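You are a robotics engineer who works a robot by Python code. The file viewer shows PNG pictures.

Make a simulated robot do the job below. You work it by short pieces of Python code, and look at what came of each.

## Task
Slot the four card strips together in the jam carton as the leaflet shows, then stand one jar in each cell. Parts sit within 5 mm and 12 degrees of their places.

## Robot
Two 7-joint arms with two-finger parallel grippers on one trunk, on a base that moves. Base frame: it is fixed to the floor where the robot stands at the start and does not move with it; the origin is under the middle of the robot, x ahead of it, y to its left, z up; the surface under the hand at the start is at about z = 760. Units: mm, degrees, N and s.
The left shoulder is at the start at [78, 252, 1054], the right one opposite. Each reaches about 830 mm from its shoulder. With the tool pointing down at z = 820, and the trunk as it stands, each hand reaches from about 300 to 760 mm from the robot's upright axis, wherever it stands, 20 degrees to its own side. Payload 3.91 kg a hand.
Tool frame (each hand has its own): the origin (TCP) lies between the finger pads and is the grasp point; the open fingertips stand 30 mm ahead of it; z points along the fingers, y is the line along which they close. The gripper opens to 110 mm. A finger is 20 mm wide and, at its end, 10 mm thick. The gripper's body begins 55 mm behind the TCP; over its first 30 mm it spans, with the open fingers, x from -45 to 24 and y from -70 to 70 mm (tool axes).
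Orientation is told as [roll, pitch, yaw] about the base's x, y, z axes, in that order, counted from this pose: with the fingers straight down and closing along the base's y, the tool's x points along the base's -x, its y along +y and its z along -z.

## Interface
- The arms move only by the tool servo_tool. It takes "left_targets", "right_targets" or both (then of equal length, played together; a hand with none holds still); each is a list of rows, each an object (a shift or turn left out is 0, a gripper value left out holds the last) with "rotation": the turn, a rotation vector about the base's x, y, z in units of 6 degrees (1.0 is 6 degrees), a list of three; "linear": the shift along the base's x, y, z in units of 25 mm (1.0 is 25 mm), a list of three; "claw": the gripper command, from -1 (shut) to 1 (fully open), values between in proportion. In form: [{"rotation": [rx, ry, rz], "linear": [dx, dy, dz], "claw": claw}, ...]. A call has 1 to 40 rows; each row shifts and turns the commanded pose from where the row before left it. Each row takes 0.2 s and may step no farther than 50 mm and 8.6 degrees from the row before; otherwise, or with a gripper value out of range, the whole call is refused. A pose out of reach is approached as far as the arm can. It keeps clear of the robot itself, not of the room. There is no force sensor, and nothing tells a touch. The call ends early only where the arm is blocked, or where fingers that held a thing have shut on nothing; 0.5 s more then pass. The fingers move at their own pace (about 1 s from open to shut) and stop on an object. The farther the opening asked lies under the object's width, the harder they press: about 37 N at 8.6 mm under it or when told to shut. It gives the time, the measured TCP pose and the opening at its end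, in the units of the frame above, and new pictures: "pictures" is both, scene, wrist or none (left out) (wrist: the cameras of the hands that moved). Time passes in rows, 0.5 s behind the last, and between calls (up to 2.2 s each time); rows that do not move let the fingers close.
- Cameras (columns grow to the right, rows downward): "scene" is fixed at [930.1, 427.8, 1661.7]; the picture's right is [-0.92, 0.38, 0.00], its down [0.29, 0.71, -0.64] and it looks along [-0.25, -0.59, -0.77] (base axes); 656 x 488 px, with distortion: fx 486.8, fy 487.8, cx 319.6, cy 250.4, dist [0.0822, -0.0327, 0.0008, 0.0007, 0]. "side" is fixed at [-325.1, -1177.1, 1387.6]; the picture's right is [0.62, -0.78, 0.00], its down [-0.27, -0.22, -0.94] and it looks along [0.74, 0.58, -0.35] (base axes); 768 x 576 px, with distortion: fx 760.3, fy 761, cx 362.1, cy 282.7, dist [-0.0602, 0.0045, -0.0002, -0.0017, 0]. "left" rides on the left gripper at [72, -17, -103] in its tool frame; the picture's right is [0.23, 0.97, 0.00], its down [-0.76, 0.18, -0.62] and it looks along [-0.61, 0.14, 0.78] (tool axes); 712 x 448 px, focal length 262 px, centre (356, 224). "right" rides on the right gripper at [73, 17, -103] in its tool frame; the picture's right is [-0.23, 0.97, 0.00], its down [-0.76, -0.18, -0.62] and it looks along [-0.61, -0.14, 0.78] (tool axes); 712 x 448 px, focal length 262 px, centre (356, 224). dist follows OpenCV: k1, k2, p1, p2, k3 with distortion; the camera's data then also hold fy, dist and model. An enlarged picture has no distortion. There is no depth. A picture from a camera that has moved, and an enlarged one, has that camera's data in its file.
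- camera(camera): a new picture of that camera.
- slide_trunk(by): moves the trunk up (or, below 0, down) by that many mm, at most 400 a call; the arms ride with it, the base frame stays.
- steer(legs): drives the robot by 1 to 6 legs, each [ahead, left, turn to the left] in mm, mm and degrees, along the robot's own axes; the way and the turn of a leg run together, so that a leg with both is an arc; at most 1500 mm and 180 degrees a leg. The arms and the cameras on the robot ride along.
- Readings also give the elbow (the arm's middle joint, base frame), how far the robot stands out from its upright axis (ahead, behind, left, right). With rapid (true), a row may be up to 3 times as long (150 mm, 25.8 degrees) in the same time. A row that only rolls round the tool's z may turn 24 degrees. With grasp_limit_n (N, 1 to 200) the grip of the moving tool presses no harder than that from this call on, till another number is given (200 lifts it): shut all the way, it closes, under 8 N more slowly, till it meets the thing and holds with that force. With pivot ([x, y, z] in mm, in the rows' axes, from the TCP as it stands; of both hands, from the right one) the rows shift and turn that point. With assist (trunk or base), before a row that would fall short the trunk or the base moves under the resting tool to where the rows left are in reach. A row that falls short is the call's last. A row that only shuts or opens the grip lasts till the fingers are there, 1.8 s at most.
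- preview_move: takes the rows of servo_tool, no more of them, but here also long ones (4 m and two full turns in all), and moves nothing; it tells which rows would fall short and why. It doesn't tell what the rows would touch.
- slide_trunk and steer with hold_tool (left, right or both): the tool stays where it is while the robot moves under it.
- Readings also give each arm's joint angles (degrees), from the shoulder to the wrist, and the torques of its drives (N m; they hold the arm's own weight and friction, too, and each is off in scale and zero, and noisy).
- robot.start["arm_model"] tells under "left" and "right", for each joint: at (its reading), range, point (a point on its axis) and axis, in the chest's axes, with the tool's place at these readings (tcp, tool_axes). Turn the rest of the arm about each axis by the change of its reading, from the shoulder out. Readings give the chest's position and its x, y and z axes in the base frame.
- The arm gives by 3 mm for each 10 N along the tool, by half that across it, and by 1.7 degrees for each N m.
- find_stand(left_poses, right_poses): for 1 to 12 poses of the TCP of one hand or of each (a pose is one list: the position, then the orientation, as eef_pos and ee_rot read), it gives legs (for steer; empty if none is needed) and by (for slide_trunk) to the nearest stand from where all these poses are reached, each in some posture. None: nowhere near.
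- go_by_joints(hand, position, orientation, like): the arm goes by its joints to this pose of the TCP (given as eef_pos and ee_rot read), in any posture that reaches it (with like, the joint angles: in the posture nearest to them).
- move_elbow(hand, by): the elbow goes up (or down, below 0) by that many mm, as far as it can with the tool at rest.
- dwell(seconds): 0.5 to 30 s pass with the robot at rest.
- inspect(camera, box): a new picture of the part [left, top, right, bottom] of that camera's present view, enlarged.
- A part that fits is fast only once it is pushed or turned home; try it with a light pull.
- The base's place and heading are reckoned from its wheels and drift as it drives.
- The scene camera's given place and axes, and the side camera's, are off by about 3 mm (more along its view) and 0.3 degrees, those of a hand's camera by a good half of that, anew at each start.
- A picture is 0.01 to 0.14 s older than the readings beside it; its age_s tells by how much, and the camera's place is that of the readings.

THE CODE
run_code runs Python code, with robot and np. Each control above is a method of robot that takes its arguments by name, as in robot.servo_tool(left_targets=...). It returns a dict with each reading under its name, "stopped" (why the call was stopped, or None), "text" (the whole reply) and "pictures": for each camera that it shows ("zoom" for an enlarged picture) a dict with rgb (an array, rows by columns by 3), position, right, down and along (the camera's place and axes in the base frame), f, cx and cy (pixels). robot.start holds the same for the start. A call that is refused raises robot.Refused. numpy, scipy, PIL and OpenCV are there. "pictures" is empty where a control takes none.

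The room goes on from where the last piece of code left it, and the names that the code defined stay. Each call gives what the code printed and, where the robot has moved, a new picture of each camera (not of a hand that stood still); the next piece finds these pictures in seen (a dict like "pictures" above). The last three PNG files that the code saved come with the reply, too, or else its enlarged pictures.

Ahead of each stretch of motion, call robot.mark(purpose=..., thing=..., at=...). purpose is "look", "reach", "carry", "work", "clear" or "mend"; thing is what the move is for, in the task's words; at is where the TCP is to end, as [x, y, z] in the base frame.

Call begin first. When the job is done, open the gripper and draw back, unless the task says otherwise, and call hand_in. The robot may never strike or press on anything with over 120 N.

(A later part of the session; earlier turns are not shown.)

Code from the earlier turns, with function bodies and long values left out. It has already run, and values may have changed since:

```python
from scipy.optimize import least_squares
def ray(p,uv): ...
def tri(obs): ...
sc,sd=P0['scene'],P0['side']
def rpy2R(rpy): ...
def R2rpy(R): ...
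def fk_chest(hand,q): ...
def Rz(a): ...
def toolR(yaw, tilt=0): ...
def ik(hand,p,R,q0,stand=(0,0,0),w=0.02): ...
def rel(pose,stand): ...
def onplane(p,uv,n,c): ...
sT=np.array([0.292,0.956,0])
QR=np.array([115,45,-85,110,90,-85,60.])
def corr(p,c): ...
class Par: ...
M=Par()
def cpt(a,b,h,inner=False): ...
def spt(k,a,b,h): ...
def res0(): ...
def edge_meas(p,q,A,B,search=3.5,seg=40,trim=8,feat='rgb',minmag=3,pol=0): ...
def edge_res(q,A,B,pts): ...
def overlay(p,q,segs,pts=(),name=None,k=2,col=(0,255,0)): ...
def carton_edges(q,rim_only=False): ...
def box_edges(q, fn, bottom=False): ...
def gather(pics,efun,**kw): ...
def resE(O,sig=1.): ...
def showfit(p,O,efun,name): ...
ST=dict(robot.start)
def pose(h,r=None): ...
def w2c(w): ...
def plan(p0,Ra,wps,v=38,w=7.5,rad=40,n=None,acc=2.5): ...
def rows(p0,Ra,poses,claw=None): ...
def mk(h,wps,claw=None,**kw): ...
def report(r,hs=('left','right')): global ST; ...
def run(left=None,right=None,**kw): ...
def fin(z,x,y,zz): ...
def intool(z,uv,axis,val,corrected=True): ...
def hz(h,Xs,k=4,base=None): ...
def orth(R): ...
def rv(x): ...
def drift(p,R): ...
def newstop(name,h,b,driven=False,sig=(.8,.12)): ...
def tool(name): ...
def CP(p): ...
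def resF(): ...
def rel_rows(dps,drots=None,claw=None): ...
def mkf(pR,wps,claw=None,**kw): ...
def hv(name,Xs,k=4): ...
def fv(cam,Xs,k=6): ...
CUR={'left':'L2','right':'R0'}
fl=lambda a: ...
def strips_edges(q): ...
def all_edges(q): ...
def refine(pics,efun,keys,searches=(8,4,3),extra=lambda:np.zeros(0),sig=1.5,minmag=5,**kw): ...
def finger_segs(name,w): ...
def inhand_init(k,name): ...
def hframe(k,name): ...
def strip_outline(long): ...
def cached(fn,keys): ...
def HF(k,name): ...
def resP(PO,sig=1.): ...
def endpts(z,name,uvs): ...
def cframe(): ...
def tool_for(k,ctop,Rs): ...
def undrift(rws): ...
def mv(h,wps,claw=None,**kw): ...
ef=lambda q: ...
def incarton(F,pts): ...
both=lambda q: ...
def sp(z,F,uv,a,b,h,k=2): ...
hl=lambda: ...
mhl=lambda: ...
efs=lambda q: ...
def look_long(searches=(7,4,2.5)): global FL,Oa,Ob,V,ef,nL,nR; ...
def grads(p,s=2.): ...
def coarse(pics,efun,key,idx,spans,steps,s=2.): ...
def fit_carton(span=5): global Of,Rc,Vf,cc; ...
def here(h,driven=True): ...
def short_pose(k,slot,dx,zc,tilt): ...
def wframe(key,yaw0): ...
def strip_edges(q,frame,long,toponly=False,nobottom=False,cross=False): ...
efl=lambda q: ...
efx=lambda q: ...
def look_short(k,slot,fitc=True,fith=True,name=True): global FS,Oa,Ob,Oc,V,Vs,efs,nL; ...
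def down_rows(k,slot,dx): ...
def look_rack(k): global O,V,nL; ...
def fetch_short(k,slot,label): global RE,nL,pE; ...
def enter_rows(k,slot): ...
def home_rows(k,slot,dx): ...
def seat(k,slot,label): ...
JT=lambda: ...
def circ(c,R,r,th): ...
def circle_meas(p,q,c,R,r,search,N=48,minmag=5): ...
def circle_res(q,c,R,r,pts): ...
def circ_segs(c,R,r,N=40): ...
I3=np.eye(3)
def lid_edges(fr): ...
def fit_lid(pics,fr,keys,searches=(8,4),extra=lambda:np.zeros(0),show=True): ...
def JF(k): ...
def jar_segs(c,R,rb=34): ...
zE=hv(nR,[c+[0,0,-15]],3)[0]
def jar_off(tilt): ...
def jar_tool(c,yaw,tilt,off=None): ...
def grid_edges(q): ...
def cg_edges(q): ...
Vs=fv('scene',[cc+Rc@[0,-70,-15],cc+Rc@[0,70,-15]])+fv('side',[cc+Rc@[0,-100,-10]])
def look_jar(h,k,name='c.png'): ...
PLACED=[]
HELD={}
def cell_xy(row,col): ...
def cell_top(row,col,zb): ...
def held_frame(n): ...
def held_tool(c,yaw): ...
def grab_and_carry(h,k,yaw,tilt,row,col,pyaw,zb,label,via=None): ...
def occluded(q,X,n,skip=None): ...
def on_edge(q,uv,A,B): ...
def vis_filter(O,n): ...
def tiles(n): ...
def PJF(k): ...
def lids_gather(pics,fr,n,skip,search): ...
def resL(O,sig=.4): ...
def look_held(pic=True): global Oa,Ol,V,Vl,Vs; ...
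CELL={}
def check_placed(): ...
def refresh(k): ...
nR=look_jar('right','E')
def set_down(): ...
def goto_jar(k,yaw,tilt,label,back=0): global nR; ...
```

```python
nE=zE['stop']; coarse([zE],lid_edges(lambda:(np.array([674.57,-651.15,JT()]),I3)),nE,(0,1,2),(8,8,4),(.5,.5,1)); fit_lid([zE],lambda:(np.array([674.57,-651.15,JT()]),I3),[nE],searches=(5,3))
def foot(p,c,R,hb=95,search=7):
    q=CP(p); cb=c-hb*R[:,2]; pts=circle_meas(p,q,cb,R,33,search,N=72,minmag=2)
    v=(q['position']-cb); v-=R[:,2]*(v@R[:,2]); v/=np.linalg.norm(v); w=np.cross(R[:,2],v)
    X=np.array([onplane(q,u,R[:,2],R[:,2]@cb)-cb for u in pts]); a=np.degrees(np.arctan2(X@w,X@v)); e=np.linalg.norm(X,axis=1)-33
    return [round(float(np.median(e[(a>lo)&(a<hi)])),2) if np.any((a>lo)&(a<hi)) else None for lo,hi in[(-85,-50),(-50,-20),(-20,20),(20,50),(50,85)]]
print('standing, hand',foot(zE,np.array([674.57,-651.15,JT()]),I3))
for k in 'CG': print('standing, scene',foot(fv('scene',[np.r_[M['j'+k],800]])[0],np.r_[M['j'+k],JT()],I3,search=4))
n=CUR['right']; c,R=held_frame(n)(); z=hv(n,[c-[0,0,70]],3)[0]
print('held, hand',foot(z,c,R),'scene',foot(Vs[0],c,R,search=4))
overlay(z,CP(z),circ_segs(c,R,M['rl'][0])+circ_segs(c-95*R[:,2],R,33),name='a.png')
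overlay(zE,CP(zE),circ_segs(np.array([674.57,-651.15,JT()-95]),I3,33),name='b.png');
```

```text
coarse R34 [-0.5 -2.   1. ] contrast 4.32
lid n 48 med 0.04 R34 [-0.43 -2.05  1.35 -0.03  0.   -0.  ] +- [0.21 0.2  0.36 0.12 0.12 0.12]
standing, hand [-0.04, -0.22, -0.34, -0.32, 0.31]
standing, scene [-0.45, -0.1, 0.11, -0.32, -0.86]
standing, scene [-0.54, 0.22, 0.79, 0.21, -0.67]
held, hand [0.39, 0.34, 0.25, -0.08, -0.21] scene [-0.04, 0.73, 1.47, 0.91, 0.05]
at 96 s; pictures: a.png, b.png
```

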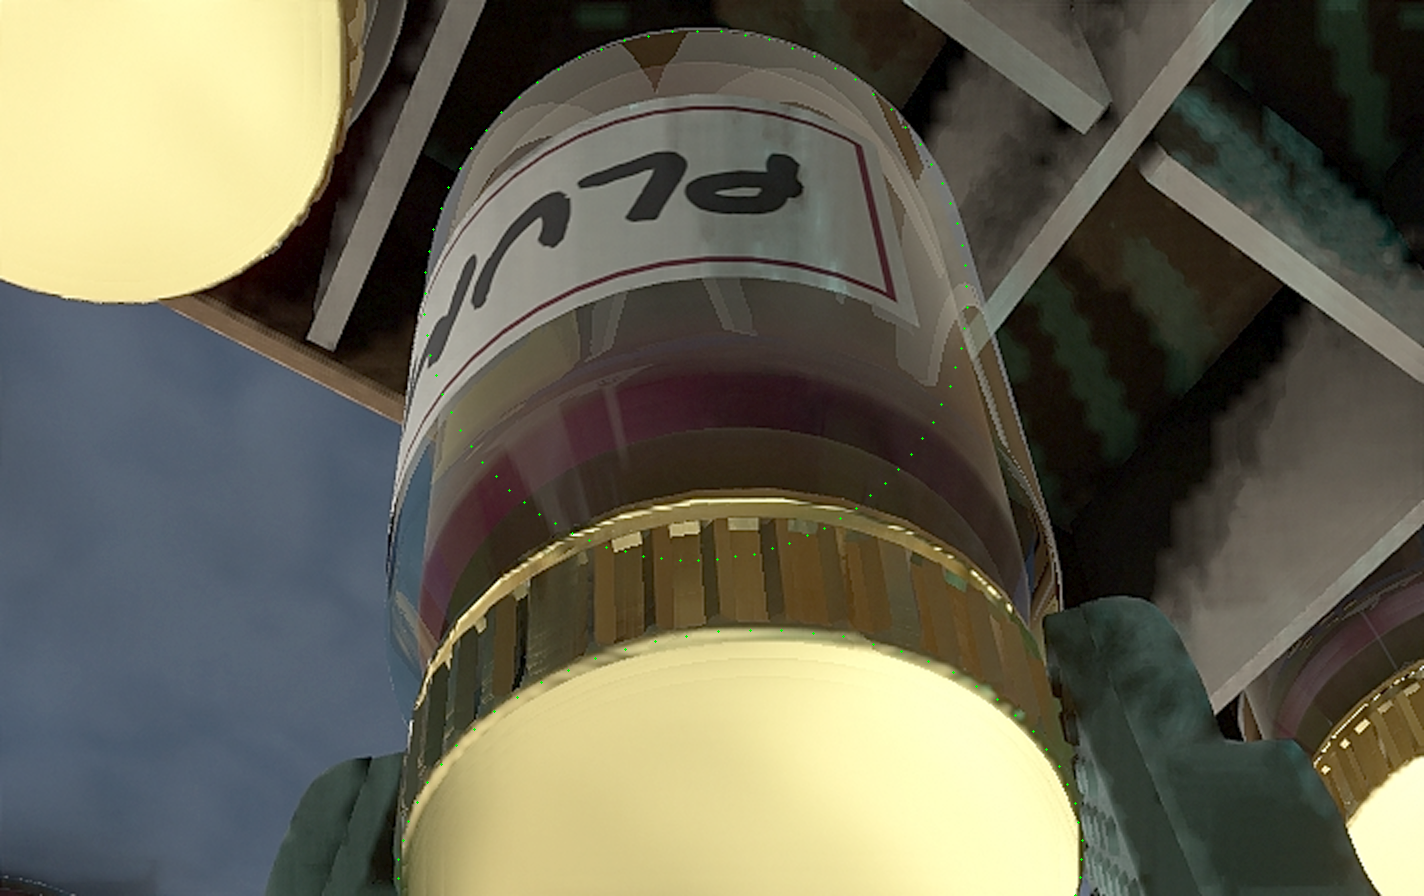

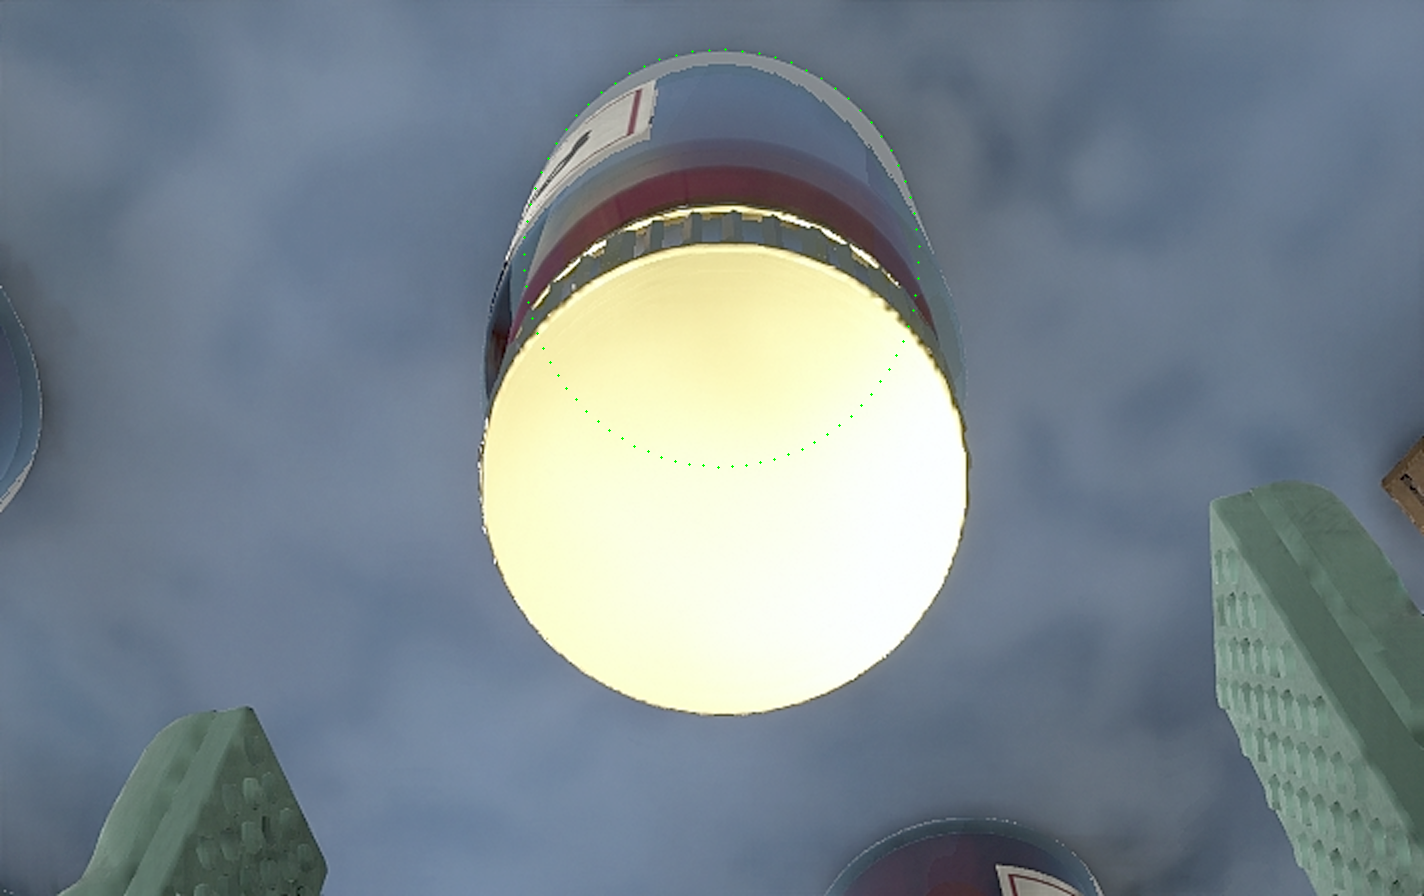

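```python
def foot_check():
    n=CUR[HELD['h']]; c,R=held_frame(n)(); z=hv(n,[c-[0,0,70]],3)[0]
    print('foot, hand',foot(z,c,R),'scene',foot(Vs[0],c,R,search=4))
    overlay(Vs[0],CP(Vs[0]),circ_segs(c,R,M['rl'][0])+circ_segs(c-95*R[:,2],R,33),name='a.png',k=1)
    overlay(z,CP(z),circ_segs(c,R,M['rl'][0])+circ_segs(c-95*R[:,2],R,33)+[e() for e in cg_edges(CP(z))],name='b.png',k=1)
set_down()
goto_jar('B',30,16,'fourth jar')
```

```text
t 97.1 stopped None base [154.9, -353.8, 3.6] chest [215.2, -348.2, 1062.2]
right [579.3, -422.7, 935.7] [-0.2, -14.2, 49.8] w 57.3 q [134.8, 38.7, -89.4, 127.3, 92.5, -80.5, 43.1] elbow [531.0, -766.0, 1110.0] 
   tq [13.48, -0.84, 5.71, -2.57, -0.36, 0.33, -0.06]
depth -9.692924625245155 dtorque -0.23000000000000043
t 98.4 stopped None base [154.9, -353.8, 3.6] chest [215.9, -347.1, 1065.0]
right [577.8, -423.4, 873.8] [-0.4, -14.2, 49.9] w 57.3 q [128.3, 38.8, -95.2, 128.9, 82.1, -76.0, 45.1] elbow [535.0, -766.8, 1077.4] 
   tq [12.89, 0.29, 5.36, -0.23, -0.31, 0.34, 0.02]
depth -72.88586342302324 dtorque -0.5899999999999999
t 99.0 stopped None base [154.9, -353.8, 3.6] chest [215.7, -347.0, 1065.1]
right [578.9, -423.5, 872.7] [-0.3, -14.3, 49.8] w 79.6 q [128.2, 38.8, -95.3, 128.9, 81.8, -75.9, 45.1] elbow [533.6, -764.9, 1076.8] 
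   tq [12.15, -0.65, 4.74, -0.6, -0.21, 0.12, -0.01]
10 every row is in reach
t 101.5 stopped None base [154.9, -353.8, 3.6] chest [216.1, -348.1, 1062.6]
right [852.4, -438.0, 915.5] [0.2, -15.9, 30.6] w 87.7 q [128.1, 20.1, -91.1, 62.5, 89.9, -77.6, 15.7] elbow [575.0, -661.5, 1080.1] 
   tq [18.42, 0.25, 4.52, -0.44, -0.18, 0.33, 0.02]
coarse carton [0. 0. 0.] contrast 1.31
n 219 rms 0.84 med 0.53
carton [ 540.73 -384.81    4.5 ] +- [0.07 0.08 0.04]
coarse jH [0. 0.] contrast 2.17
lid n 48 med 0.18 jH [ 570.8  -268.04] +- [0.1  0.09]
   H off cell middle [1.4 0.5]
coarse jE [0. 0.] contrast 2.02
lid n 48 med 0.13 jE [ 588.69 -495.07] +- [0.09 0.09]
   E off cell middle [1.  0.2]
coarse jD [-1.  0.] contrast 2.09
lid n 48 med 0.14 jD [ 580.77 -419.96] +- [0.09 0.09]
   D off cell middle [-0.8  0.2]
coarse R49 [-1. -1.  0.] contrast 4.4
lid n 48 med 0.08 R49 [-1.75 -1.09  0.86 -0.01  0.05  0.  ] +- [0.22 0.16 0.29 0.11 0.11 0.12]
tool [ 851.7 -439.4  917. ] [  0.1 -15.9  30.3]
at 101 s; pictures: scene, right, side, c.png
```

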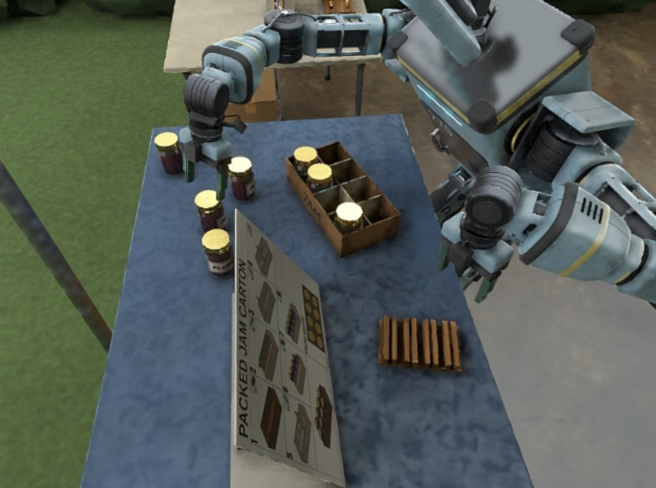

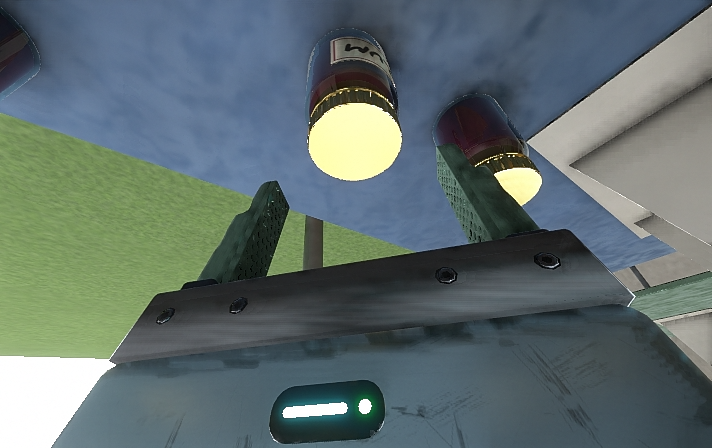

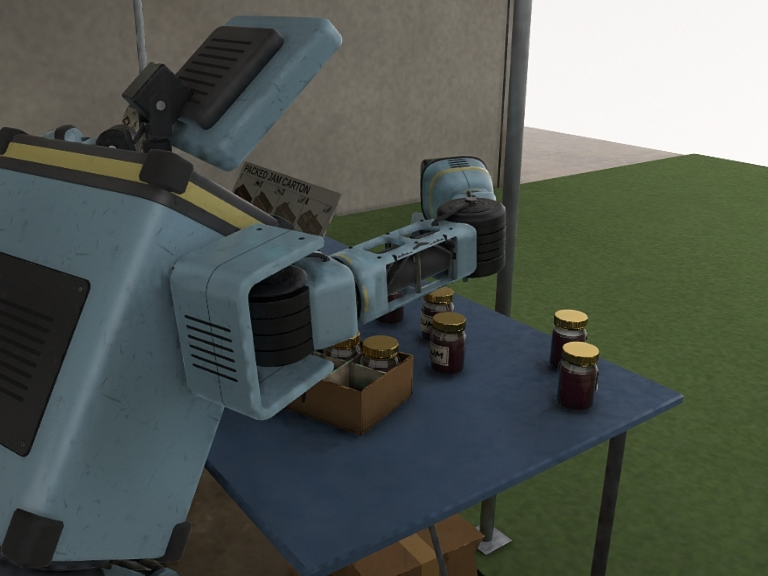

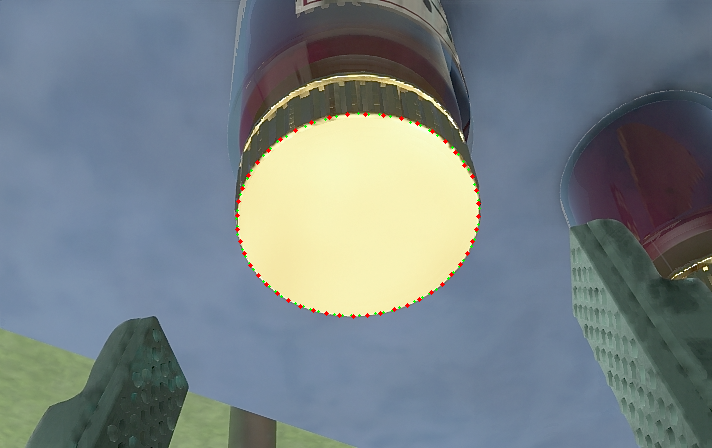

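```python
grab_and_carry('right','B',30,16,1,1,49.5,888,'fourth jar')
look_held(pic=False); foot_check()
for k in 'ACFG': refresh(k)
```

```text
16 every row is in reach
t 103.6 stopped None base [154.9, -353.8, 3.6] chest [216.1, -348.2, 1062.8]
right [853.9, -435.0, 869.1] [0.1, -16.0, 30.1] w 57.7 q [124.5, 19.9, -93.3, 62.8, 88.1, -72.9, 16.9] elbow [578.9, -663.0, 1056.1] 
   tq [18.9, 0.06, 4.58, -0.3, -0.21, 0.29, 0.02]
t 107.2 stopped None base [154.9, -353.8, 3.6] chest [214.5, -347.0, 1062.7]
right [571.6, -348.0, 956.8] [-0.1, -16.2, 49.7] w 57.7 q [137.2, 25.4, -88.2, 121.0, 92.7, -79.8, 50.7] elbow [557.1, -696.0, 1134.7] 
   tq [14.24, 1.12, 6.02, -2.89, -0.32, 0.2, -0.06]
coarse carton [0. 0. 0.] contrast 1.32
n 212 rms 0.84 med 0.55
carton [ 540.73 -384.85    4.49] +- [0.07 0.08 0.04]
coarse hj [ 0.2 -0.2 -1.5] contrast 2.73
lid n 48 med 0.08 hj [-2.55 -0.33 11.76 -0.05 -0.5 ] +- [0.23 0.1  0.36 0.13 0.25]
coarse R50 [-0.2 -1.   0. ] contrast 1.69
n 45 86 106 81 med [0.55, 0.09, 0.2, 0.12]
R50 [-0.17 -0.74  0.43 -0.09 -0.04  0.04] +- [0.18 0.19 0.2  0.08 0.08 0.06]
hj [-1.91 -0.2  10.68 -0.01  0.1 ] +- [0.14 0.11 0.19 0.13 0.16]
cell [38.  37.4  0. ] jar top [ -1.5   1.6 112.8] bottom [-1.3  1.4 13. ]
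foot, hand [-0.24, -0.39, -0.34, -0.38, -0.2] scene [0.35, -0.24, 1.26, -0.42, -0.24]
lid n 48 med 0.13 jA [ 872.16 -306.07] +- [0.09 0.08]
   moved [0. 0.]
lid n 48 med 0.15 jC [ 754.71 -524.18] +- [0.09 0.09]
   moved [-0.  0.]
lid n 48 med 0.17 jF [ 901.65 -691.65] +- [0.09 0.09]
   moved [-0.  0.]
lid n 48 med 0.16 jG [ 777.14 -763.53] +- [0.09 0.09]
   moved [-0.  0.]
at 107 s; pictures: scene, right, side, a.png, b.png
```

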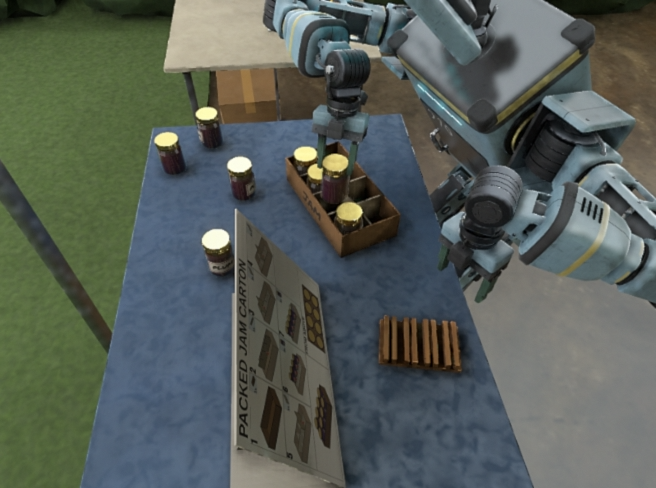

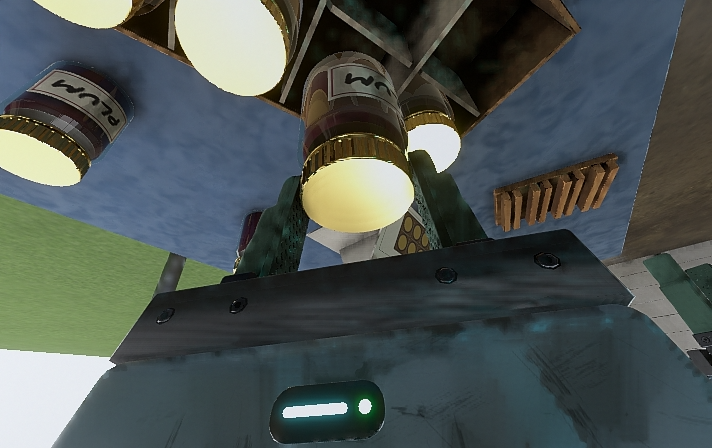

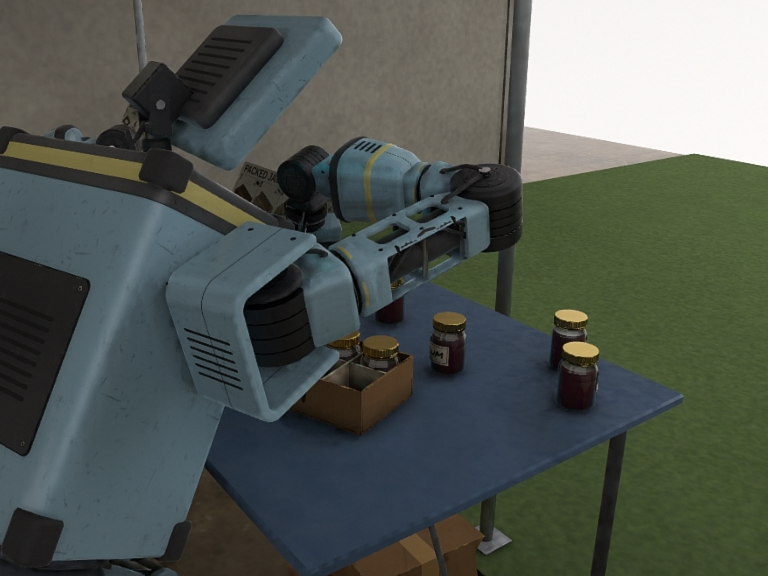

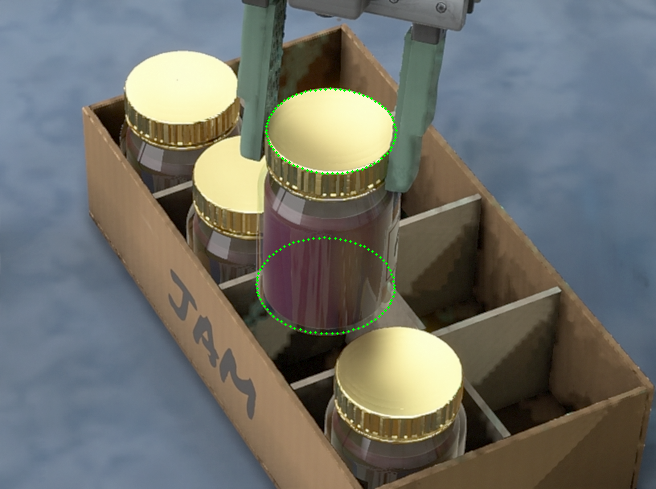

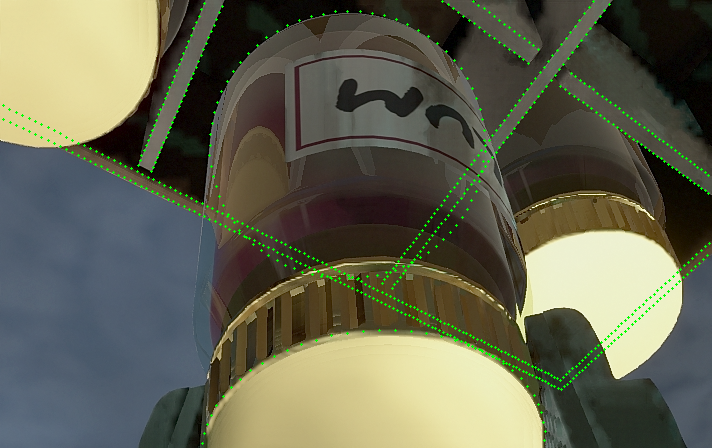

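```python
set_down()
Xt=tri([(corr(sc,M['scene']),(236,209)),(corr(sd,M['side']),(341,194))])[0]; print('leaflet corner',Xt,'s',Xt@sT)
p,R=tool(CUR['right'])
pG,RG=jar_tool(np.r_[M['jA'],JT()],46,30)
body=np.array([[x,y,z] for x in(-45,24,90) for y in(-70,70) for z in(-55,-130)]+[[x,y,30] for x in(-10,10) for y in(-58,58)])
print('hand max s',((pG+body@RG.T)@sT).max())
for pyaw in(49.5,139.5):
    pE,RE=jar_tool(cell_top(-1,0,-71.5),pyaw,30)
    wps=[(p+[0,0,60],None),(pG+[0,0,60],RG),(pG,None),(pG+[0,0,135],None),(np.r_[pE[:2],pG[2]+135],RE),(pE,None)]
    print(pyaw,robot.preview_move(right_targets=mv('right',wps,n=40))['text'], ik('right',pE,RE,QR,(154,-355,3.25)))
```

```text
t 108.2 stopped None base [154.9, -353.8, 3.6] chest [214.7, -347.0, 1062.6]
right [573.5, -350.6, 935.4] [-0.1, -16.2, 49.7] w 57.7 q [135.0, 25.9, -89.9, 122.1, 89.5, -78.6, 51.2] elbow [560.5, -694.5, 1118.9] 
   tq [14.27, 0.93, 6.09, -2.35, -0.32, 0.24, -0.07]
depth -10.395105850224581 dtorque 0.02999999999999936
t 109.6 stopped None base [154.9, -353.8, 3.6] chest [214.4, -347.1, 1062.7]
right [572.6, -349.0, 873.4] [-0.1, -16.1, 49.7] w 57.7 q [129.1, 25.5, -95.8, 123.1, 80.2, -74.5, 53.3] elbow [567.1, -696.0, 1084.0] 
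   tq [13.11, 0.18, 5.23, -0.52, -0.49, 0.31, 0.01]
depth -72.59341640001878 dtorque -1.1600000000000001
t 110.2 stopped None base [154.9, -353.8, 3.6] chest [214.5, -347.0, 1062.6]
right [573.2, -349.1, 871.4] [-0.1, -16.1, 49.7] w 79.3 q [129.0, 25.5, -95.8, 123.1, 80.0, -74.4, 53.4] elbow [566.4, -695.8, 1082.5] 
   tq [13.03, -0.19, 4.95, -0.4, -0.32, 0.15, 0.02]
leaflet corner [ 831.1 -210.6 1025.3] s 41.36660863138527
hand max s -0.026264970457109307
49.5 every row is in reach (array([125.1,  11.7, -94.8, 134.1,  59. , -79. ,  80.3]), np.float64(0.00523150687883418), np.float64(9.92063011204965))
139.5 every row is in reach (array([114.5,  16.7, -84. , 109.6, 104.9, -74.6, -45.9]), np.float64(0.0006584664219059243), np.float64(34.412779587380825))
at 110 s; pictures: scene, right, side
```

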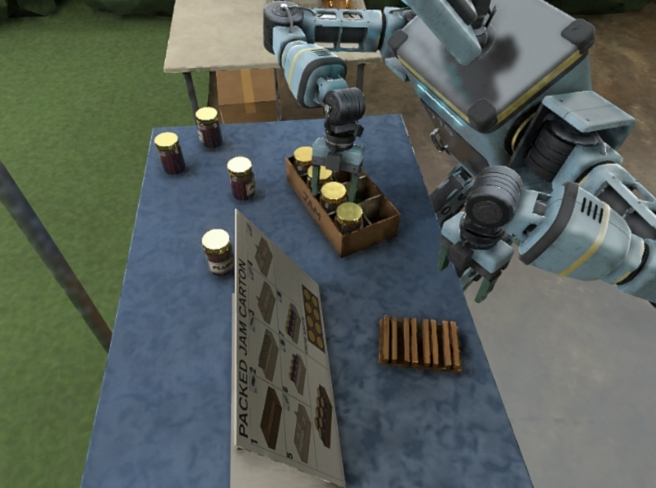

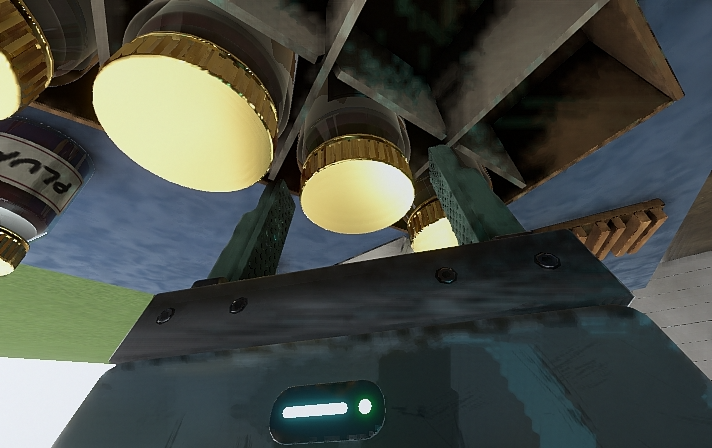

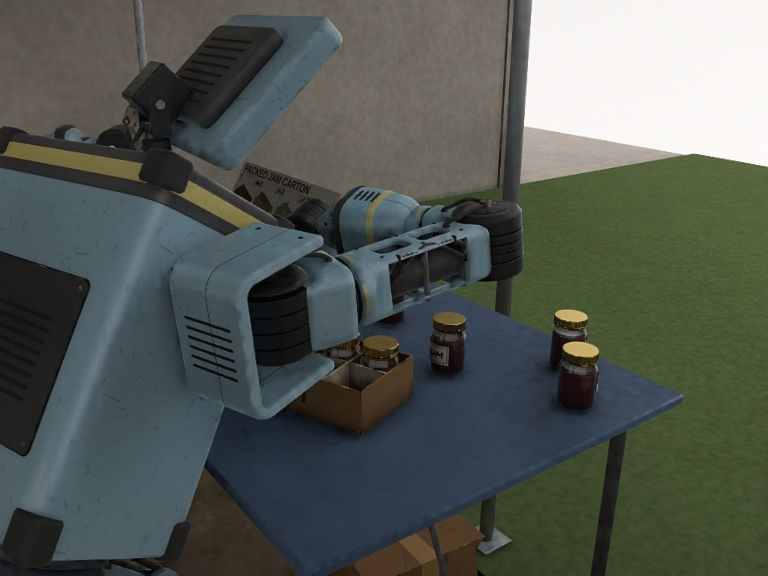

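```python
q=corr(sc,M['scene']); pcn=np.array(ST['chest position']); Rcn=np.array(ST['chest axes']).T
def f(t):
    a=Rcn.T@(ray(q,(392,47))[0]+t[0]*ray(q,(392,47))[1]-pcn); b=Rcn.T@(ray(q,(482,120))[0]+t[1]*ray(q,(482,120))[1]-pcn); f.ab=(a,b); return a-b*[1,-1,1]
s_=least_squares(f,[1200,1000]); print('top front corners in chest frame',f.ab)
pE,RE=jar_tool(cell_top(-1,0,-71.5),49.5,30)
for dz in(0,130): print('wrist',Rcn.T@(pE+[0,0,dz]+RE@[0,0,-190]-pcn),'cam',Rcn.T@(pE+[0,0,dz]+RE@[72,17,-103]-pcn))
goto_jar('A',46,30,'fifth jar')
```

```text
top front corners in chest frame (array([ 106.5, -157.8,  110.4]), array([ 99.6, 157.9, 112.3]))
wrist [188.7 -20.6  93.9] cam [227.8 -22.4 -13.4]
wrist [118.3 -20.6 203.2] cam [157.3 -22.4  95.9]
11 every row is in reach
t 112.8 stopped None base [154.9, -353.8, 3.6] chest [214.6, -346.8, 1062.5]
right [864.2, -313.5, 915.0] [0.0, -29.8, 46.3] w 87.8 q [124.7, 9.0, -87.9, 56.1, 87.8, -63.3, 4.7] elbow [582.7, -600.9, 1062.8] 
   tq [19.05, 0.52, 4.22, 0.09, -0.15, 0.56, 0.02]
coarse carton [0. 0. 0.] contrast 1.32
n 222 rms 0.85 med 0.49
carton [ 540.77 -384.82    4.47] +- [0.07 0.08 0.04]
coarse jH [0. 0.] contrast 2.21
lid n 48 med 0.17 jH [ 570.81 -268.03] +- [0.09 0.09]
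   H off cell middle [1.2 0.5]
coarse jE [0. 0.] contrast 1.99
lid n 48 med 0.12 jE [ 588.71 -495.05] +- [0.09 0.09]
   E off cell middle [0.9 0.1]
coarse jD [0. 0.] contrast 2.1
lid n 48 med 0.16 jD [ 580.67 -420.02] +- [0.09 0.09]
   D off cell middle [-1.1 -0. ]
coarse jB [ 1.  -0.5] contrast 2.14
lid n 48 med 0.15 jB [ 576.52 -345.03] +- [0.09 0.09]
   B off cell middle [ 0.7 -0.5]
coarse R53 [0. 1. 0.] contrast 4.27
lid n 48 med 0.09 R53 [-0.66  0.54  0.47 -0.06  0.05  0.  ] +- [0.23 0.2  0.26 0.11 0.11 0.12]
tool [ 864.  -315.6  916.6] [  0.  -29.7  46.1]
at 113 s; pictures: scene, right, side, c.png
```

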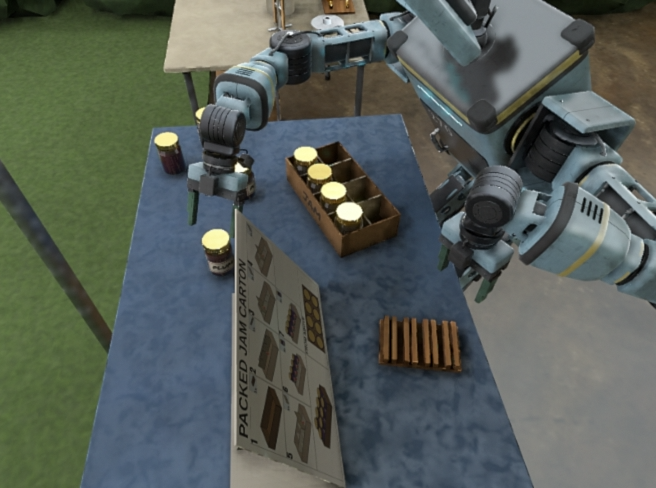

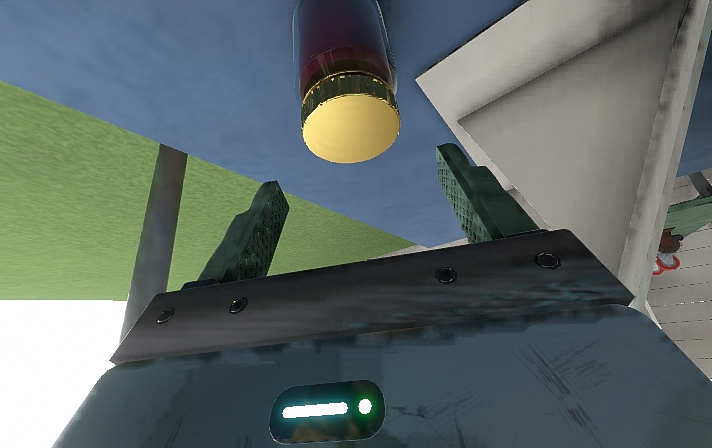

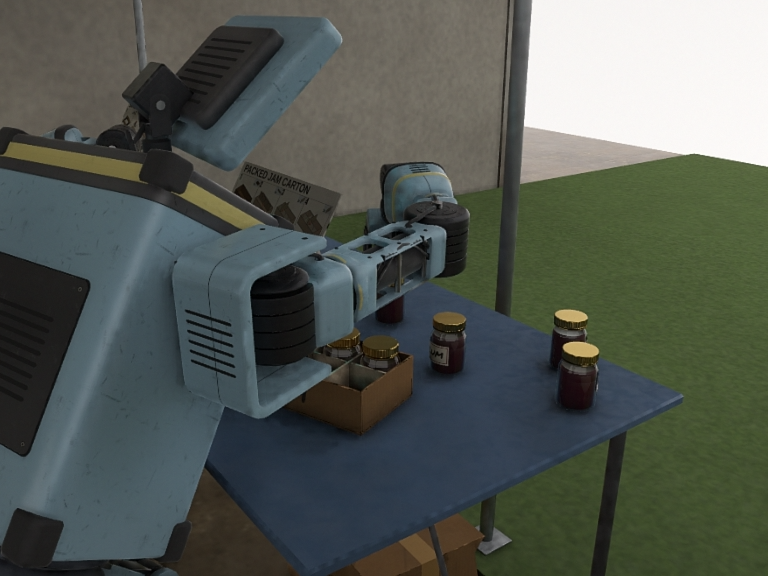

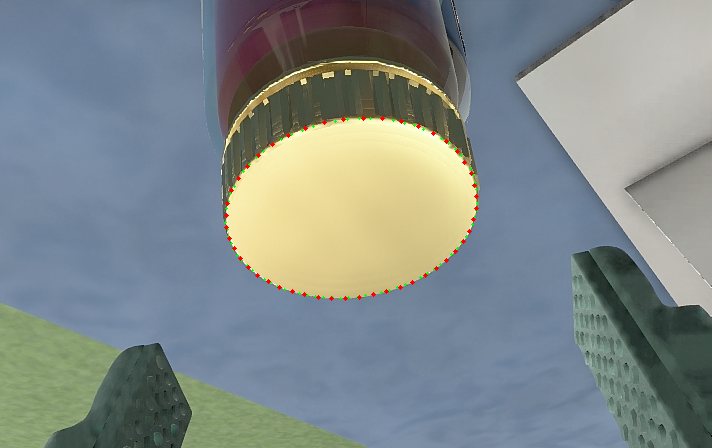

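```python
grab_and_carry('right','A',46,30,-1,0,139.5,893,'fifth jar')
look_held(pic=False); foot_check()
for k in 'CFG': refresh(k)
```

```text
20 every row is in reach
t 115.0 stopped None base [154.9, -353.8, 3.6] chest [214.5, -346.9, 1062.6]
right [865.3, -310.4, 869.4] [0.0, -30.3, 46.3] w 57.0 q [120.1, 8.9, -88.5, 56.1, 84.7, -59.1, 5.0] elbow [582.8, -596.9, 1037.2] 
   tq [18.85, -0.38, 4.49, 0.02, -0.06, 0.4, -0.04]
t 119.4 stopped None base [154.9, -353.8, 3.6] chest [214.7, -346.8, 1062.9]
right [501.4, -279.8, 956.1] [0.2, -30.4, 139.9] w 57.0 q [120.1, 15.7, -75.2, 108.7, 112.7, -81.8, -42.5] elbow [580.0, -642.2, 1042.7] 
   tq [15.41, -0.79, 6.3, -0.74, 0.6, 0.56, -0.02]
coarse carton [0. 0. 0.] contrast 1.29
n 192 rms 0.81 med 0.48
carton [ 540.63 -384.8     4.52] +- [0.07 0.08 0.04]
coarse hj [-1.  -0.2 -0.5] contrast 2.21
lid n 48 med 0.14 hj [-5.36 -0.28 14.56  0.09  0.12] +- [0.25 0.1  0.38 0.12 0.16]
coarse R54 [ 0.2 -0.5  1. ] contrast 1.81
n 6 43 38 66 med [0.91, 0.15, 0.37, 0.23]
R54 [ 0.92 -0.25  0.79  0.06  0.11  0.07] +- [0.28 0.29 0.28 0.11 0.11 0.11]
hj [-3.93 -0.18 12.43  0.03  0.69] +- [0.21 0.14 0.33 0.13 0.16]
cell [-38.2 113.7   0. ] jar top [  2.2   1.8 112.5] bottom [ 2.3  1.4 12.7]
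foot, hand [-0.13, -0.11, None, -0.32, -0.37] scene [-0.52, 0.21, 1.07, 0.98, 0.44]
lid n 48 med 0.14 jC [ 754.71 -524.17] +- [0.09 0.09]
   moved [-0.  0.]
lid n 48 med 0.17 jF [ 901.65 -691.66] +- [0.09 0.09]
   moved [-0. -0.]
lid n 48 med 0.16 jG [ 777.13 -763.52] +- [0.09 0.09]
   moved [-0.  0.]
at 119 s; pictures: scene, right, side, a.png, b.png
```

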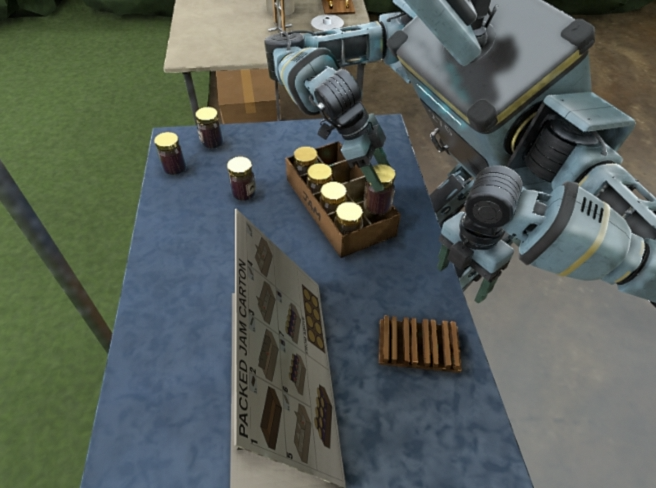

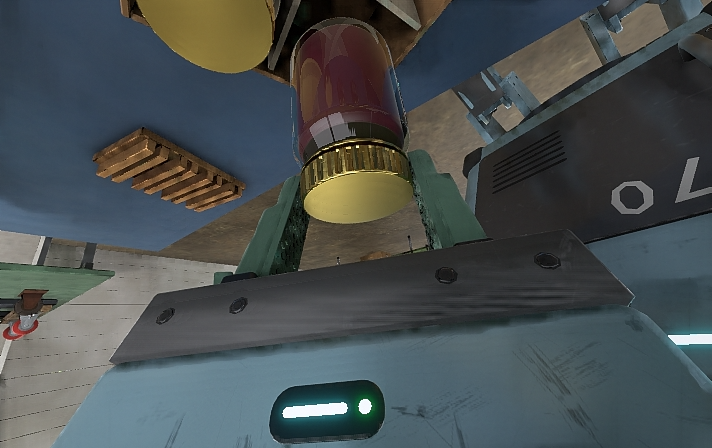

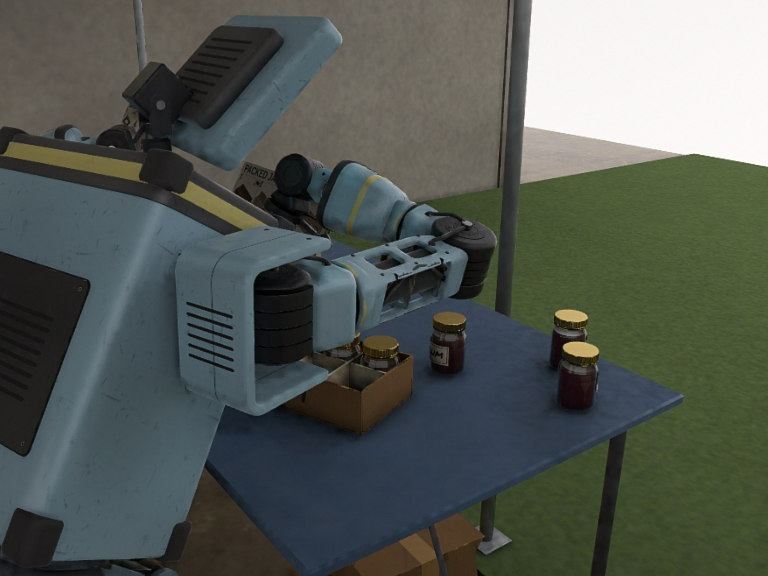

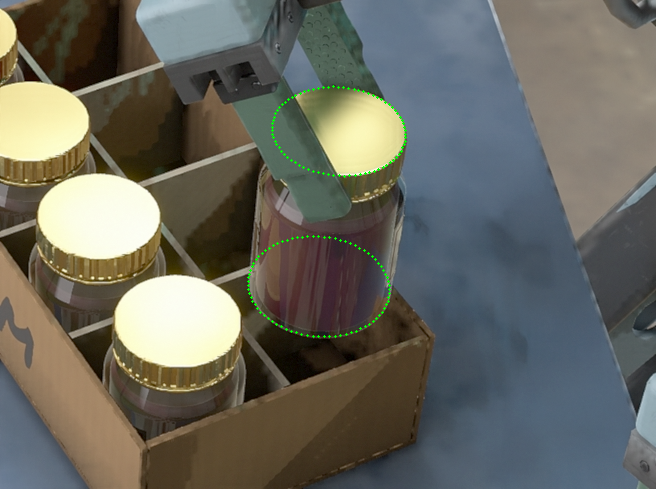

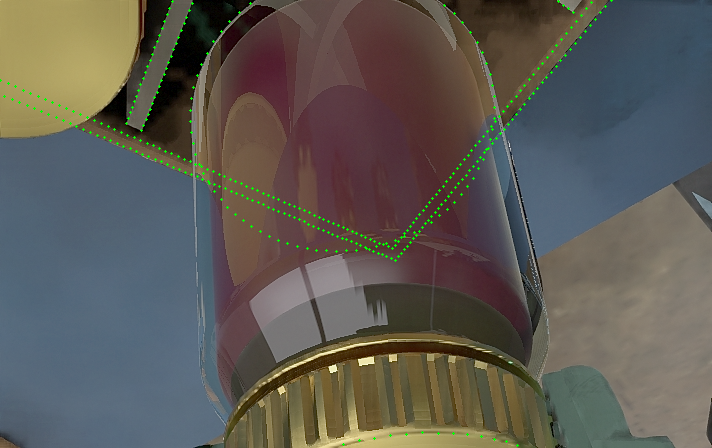

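```python
set_down()
goto_jar('F',25,25,'sixth jar')
```

```text
t 120.5 stopped None base [154.9, -353.8, 3.6] chest [214.8, -346.8, 1062.1]
right [499.8, -281.6, 934.9] [0.1, -30.4, 139.9] w 57.0 q [118.9, 16.6, -77.5, 110.0, 111.0, -79.7, -43.2] elbow [580.1, -644.5, 1035.6] 
   tq [14.61, -0.1, 6.26, 0.07, 0.51, 0.78, 0.01]
depth -9.772006837253343 dtorque -0.8000000000000007
t 121.9 stopped None base [154.9, -353.8, 3.6] chest [214.6, -347.0, 1062.2]
right [500.5, -281.1, 871.5] [0.1, -30.4, 140.0] w 57.0 q [112.5, 17.4, -81.9, 110.7, 103.8, -76.4, -45.5] elbow [573.3, -649.0, 997.4] 
   tq [12.63, -0.6, 4.67, 0.65, 0.14, 0.32, -0.09]
depth -72.17619023587827 dtorque -1.9799999999999986
t 122.7 stopped None base [154.9, -353.8, 3.6] chest [214.6, -346.9, 1062.2]
right [500.1, -281.9, 869.3] [0.1, -30.4, 140.0] w 80.1 q [112.3, 17.4, -82.1, 110.7, 103.6, -76.3, -45.6] elbow [572.5, -648.1, 993.0] 
   tq [13.55, -0.26, 5.33, 1.26, 0.29, 0.33, -0.02]
20 every row is in reach
t 127.1 stopped None base [154.9, -353.8, 3.6] chest [215.9, -348.1, 1061.1]
right [895.7, -697.0, 915.8] [-0.2, -24.7, 25.2] w 88.4 q [123.0, 43.1, -82.0, 56.3, 89.4, -72.3, -9.3] elbow [524.8, -786.6, 1053.2] 
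   tq [17.44, -0.8, 4.49, 0.29, -0.05, 0.48, -0.02]
coarse carton [0. 0. 0.] contrast 1.3
n 214 rms 0.84 med 0.52
carton [ 540.7  -384.8     4.48] +- [0.07 0.08 0.04]
coarse jH [0. 0.] contrast 2.23
lid n 48 med 0.19 jH [ 570.78 -268.  ] +- [0.09 0.09]
   H off cell middle [1.  0.5]
coarse jE [0. 0.] contrast 2.01
lid n 48 med 0.11 jE [ 588.7  -495.05] +- [0.09 0.09]
   E off cell middle [1.2 0.2]
coarse jD [0. 0.] contrast 2.06
lid n 48 med 0.19 jD [ 580.65 -419.98] +- [0.09 0.09]
   D off cell middle [-1.  -0.3]
coarse jB [0. 0.] contrast 2.19
lid n 48 med 0.19 jB [ 576.51 -345.02] +- [0.09 0.09]
   B off cell middle [ 0.7 -0.9]
coarse jA [-0.5  0. ] contrast 2.18
lid n 48 med 0.17 jA [ 492.84 -274.52] +- [0.1  0.09]
   A off cell middle [-0.9  0. ]
coarse R57 [0. 0. 1.] contrast 4.57
lid n 48 med 0.11 R57 [-0.23  0.01  1.44 -0.01  0.07  0.  ] +- [0.24 0.16 0.27 0.11 0.11 0.12]
tool [ 893.7 -698.5  916.8] [ -0.1 -24.6  24.9]
at 127 s; pictures: scene, right, side, c.png
```

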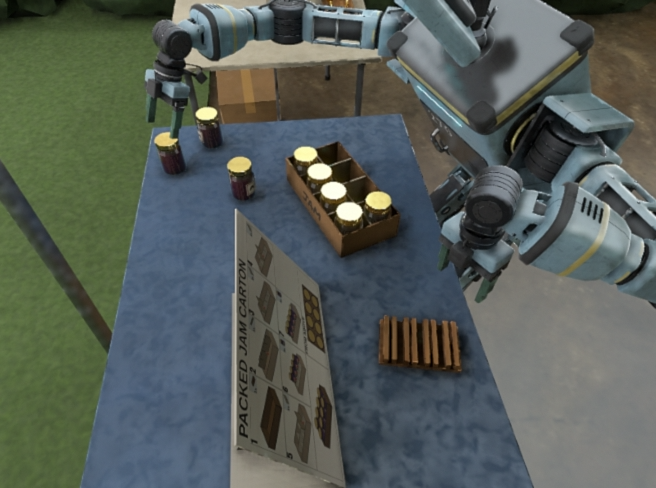

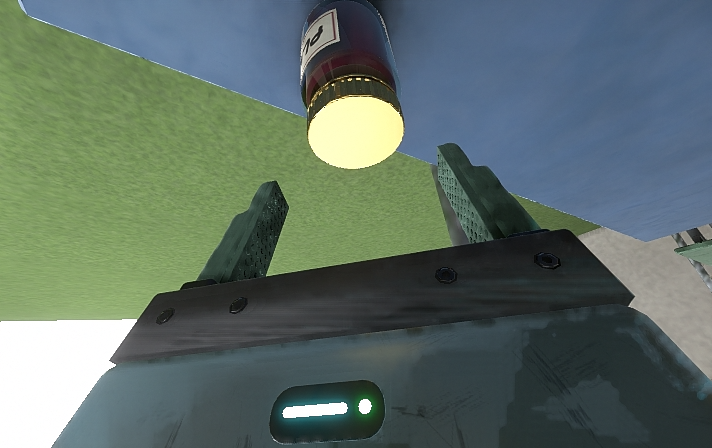

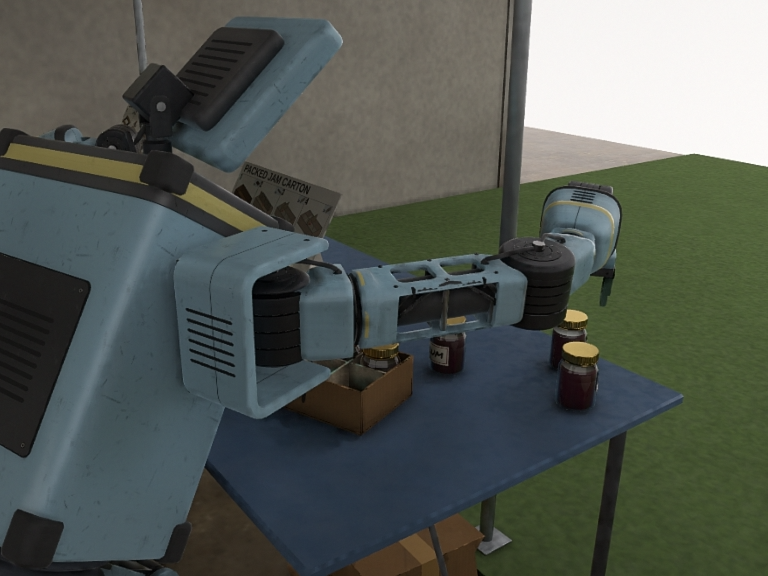

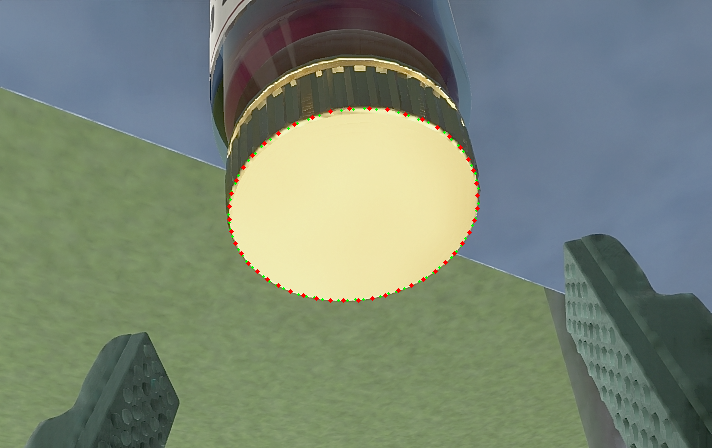

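```python
grab_and_carry('right','F',25,25,-1,1,139.5,893,'sixth jar')
look_held(pic=False); foot_check()
for k in 'CG': refresh(k)
```

```text
23 every row is in reach
t 129.4 stopped None base [154.9, -353.8, 3.6] chest [216.0, -348.1, 1061.1]
right [895.5, -693.7, 869.8] [0.3, -25.1, 25.1] w 57.6 q [117.8, 43.7, -81.4, 57.7, 88.1, -67.5, -8.7] elbow [520.0, -790.7, 1030.3] 
   tq [17.19, 0.64, 4.61, 0.87, 0.13, 0.4, -0.03]
t 134.4 stopped None base [154.9, -353.8, 3.6] chest [215.8, -346.6, 1063.6]
right [505.8, -355.0, 954.8] [0.3, -25.2, 139.6] w 57.6 q [121.5, 27.5, -74.8, 118.3, 113.6, -85.3, -43.5] elbow [565.2, -703.8, 1053.8] 
   tq [14.23, -0.58, 5.85, -0.82, 0.45, 0.6, 0.01]
coarse carton [0. 0. 0.] contrast 1.29
n 200 rms 0.93 med 0.64
carton [ 540.62 -384.79    4.49] +- [0.07 0.08 0.04]
coarse hj [ 0.   0.2 -2.5] contrast 2.19
lid n 43 med 0.11 hj [-4.65 -0.27 12.96  0.01 -0.71] +- [0.27 0.11 0.4  0.13 0.2 ]
coarse R58 [-0.5  1.5  0. ] contrast 1.58
n 26 74 170 61 med [1.11, 0.14, 0.2, 0.18]
R58 [-0.35  0.76  1.02  0.02  0.03  0.  ] +- [0.23 0.28 0.23 0.09 0.09 0.08]
hj [-4.92 -0.49 13.34 -0.05 -0.79] +- [0.2  0.12 0.3  0.13 0.19]
cell [-38.3  37.7   0. ] jar top [ -0.6   3.3 109.3] bottom [-2.2  4.2  9.5]
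foot, hand [0.45, 1.05, 0.89, 1.07, 0.84] scene [0.96, -0.33, -1.57, -0.99, 0.37]
lid n 48 med 0.14 jC [ 754.73 -524.17] +- [0.09 0.09]
   moved [0. 0.]
lid n 48 med 0.17 jG [ 777.14 -763.53] +- [0.09 0.09]
   moved [ 0. -0.]
at 134 s; pictures: scene, right, side, a.png, b.png
```

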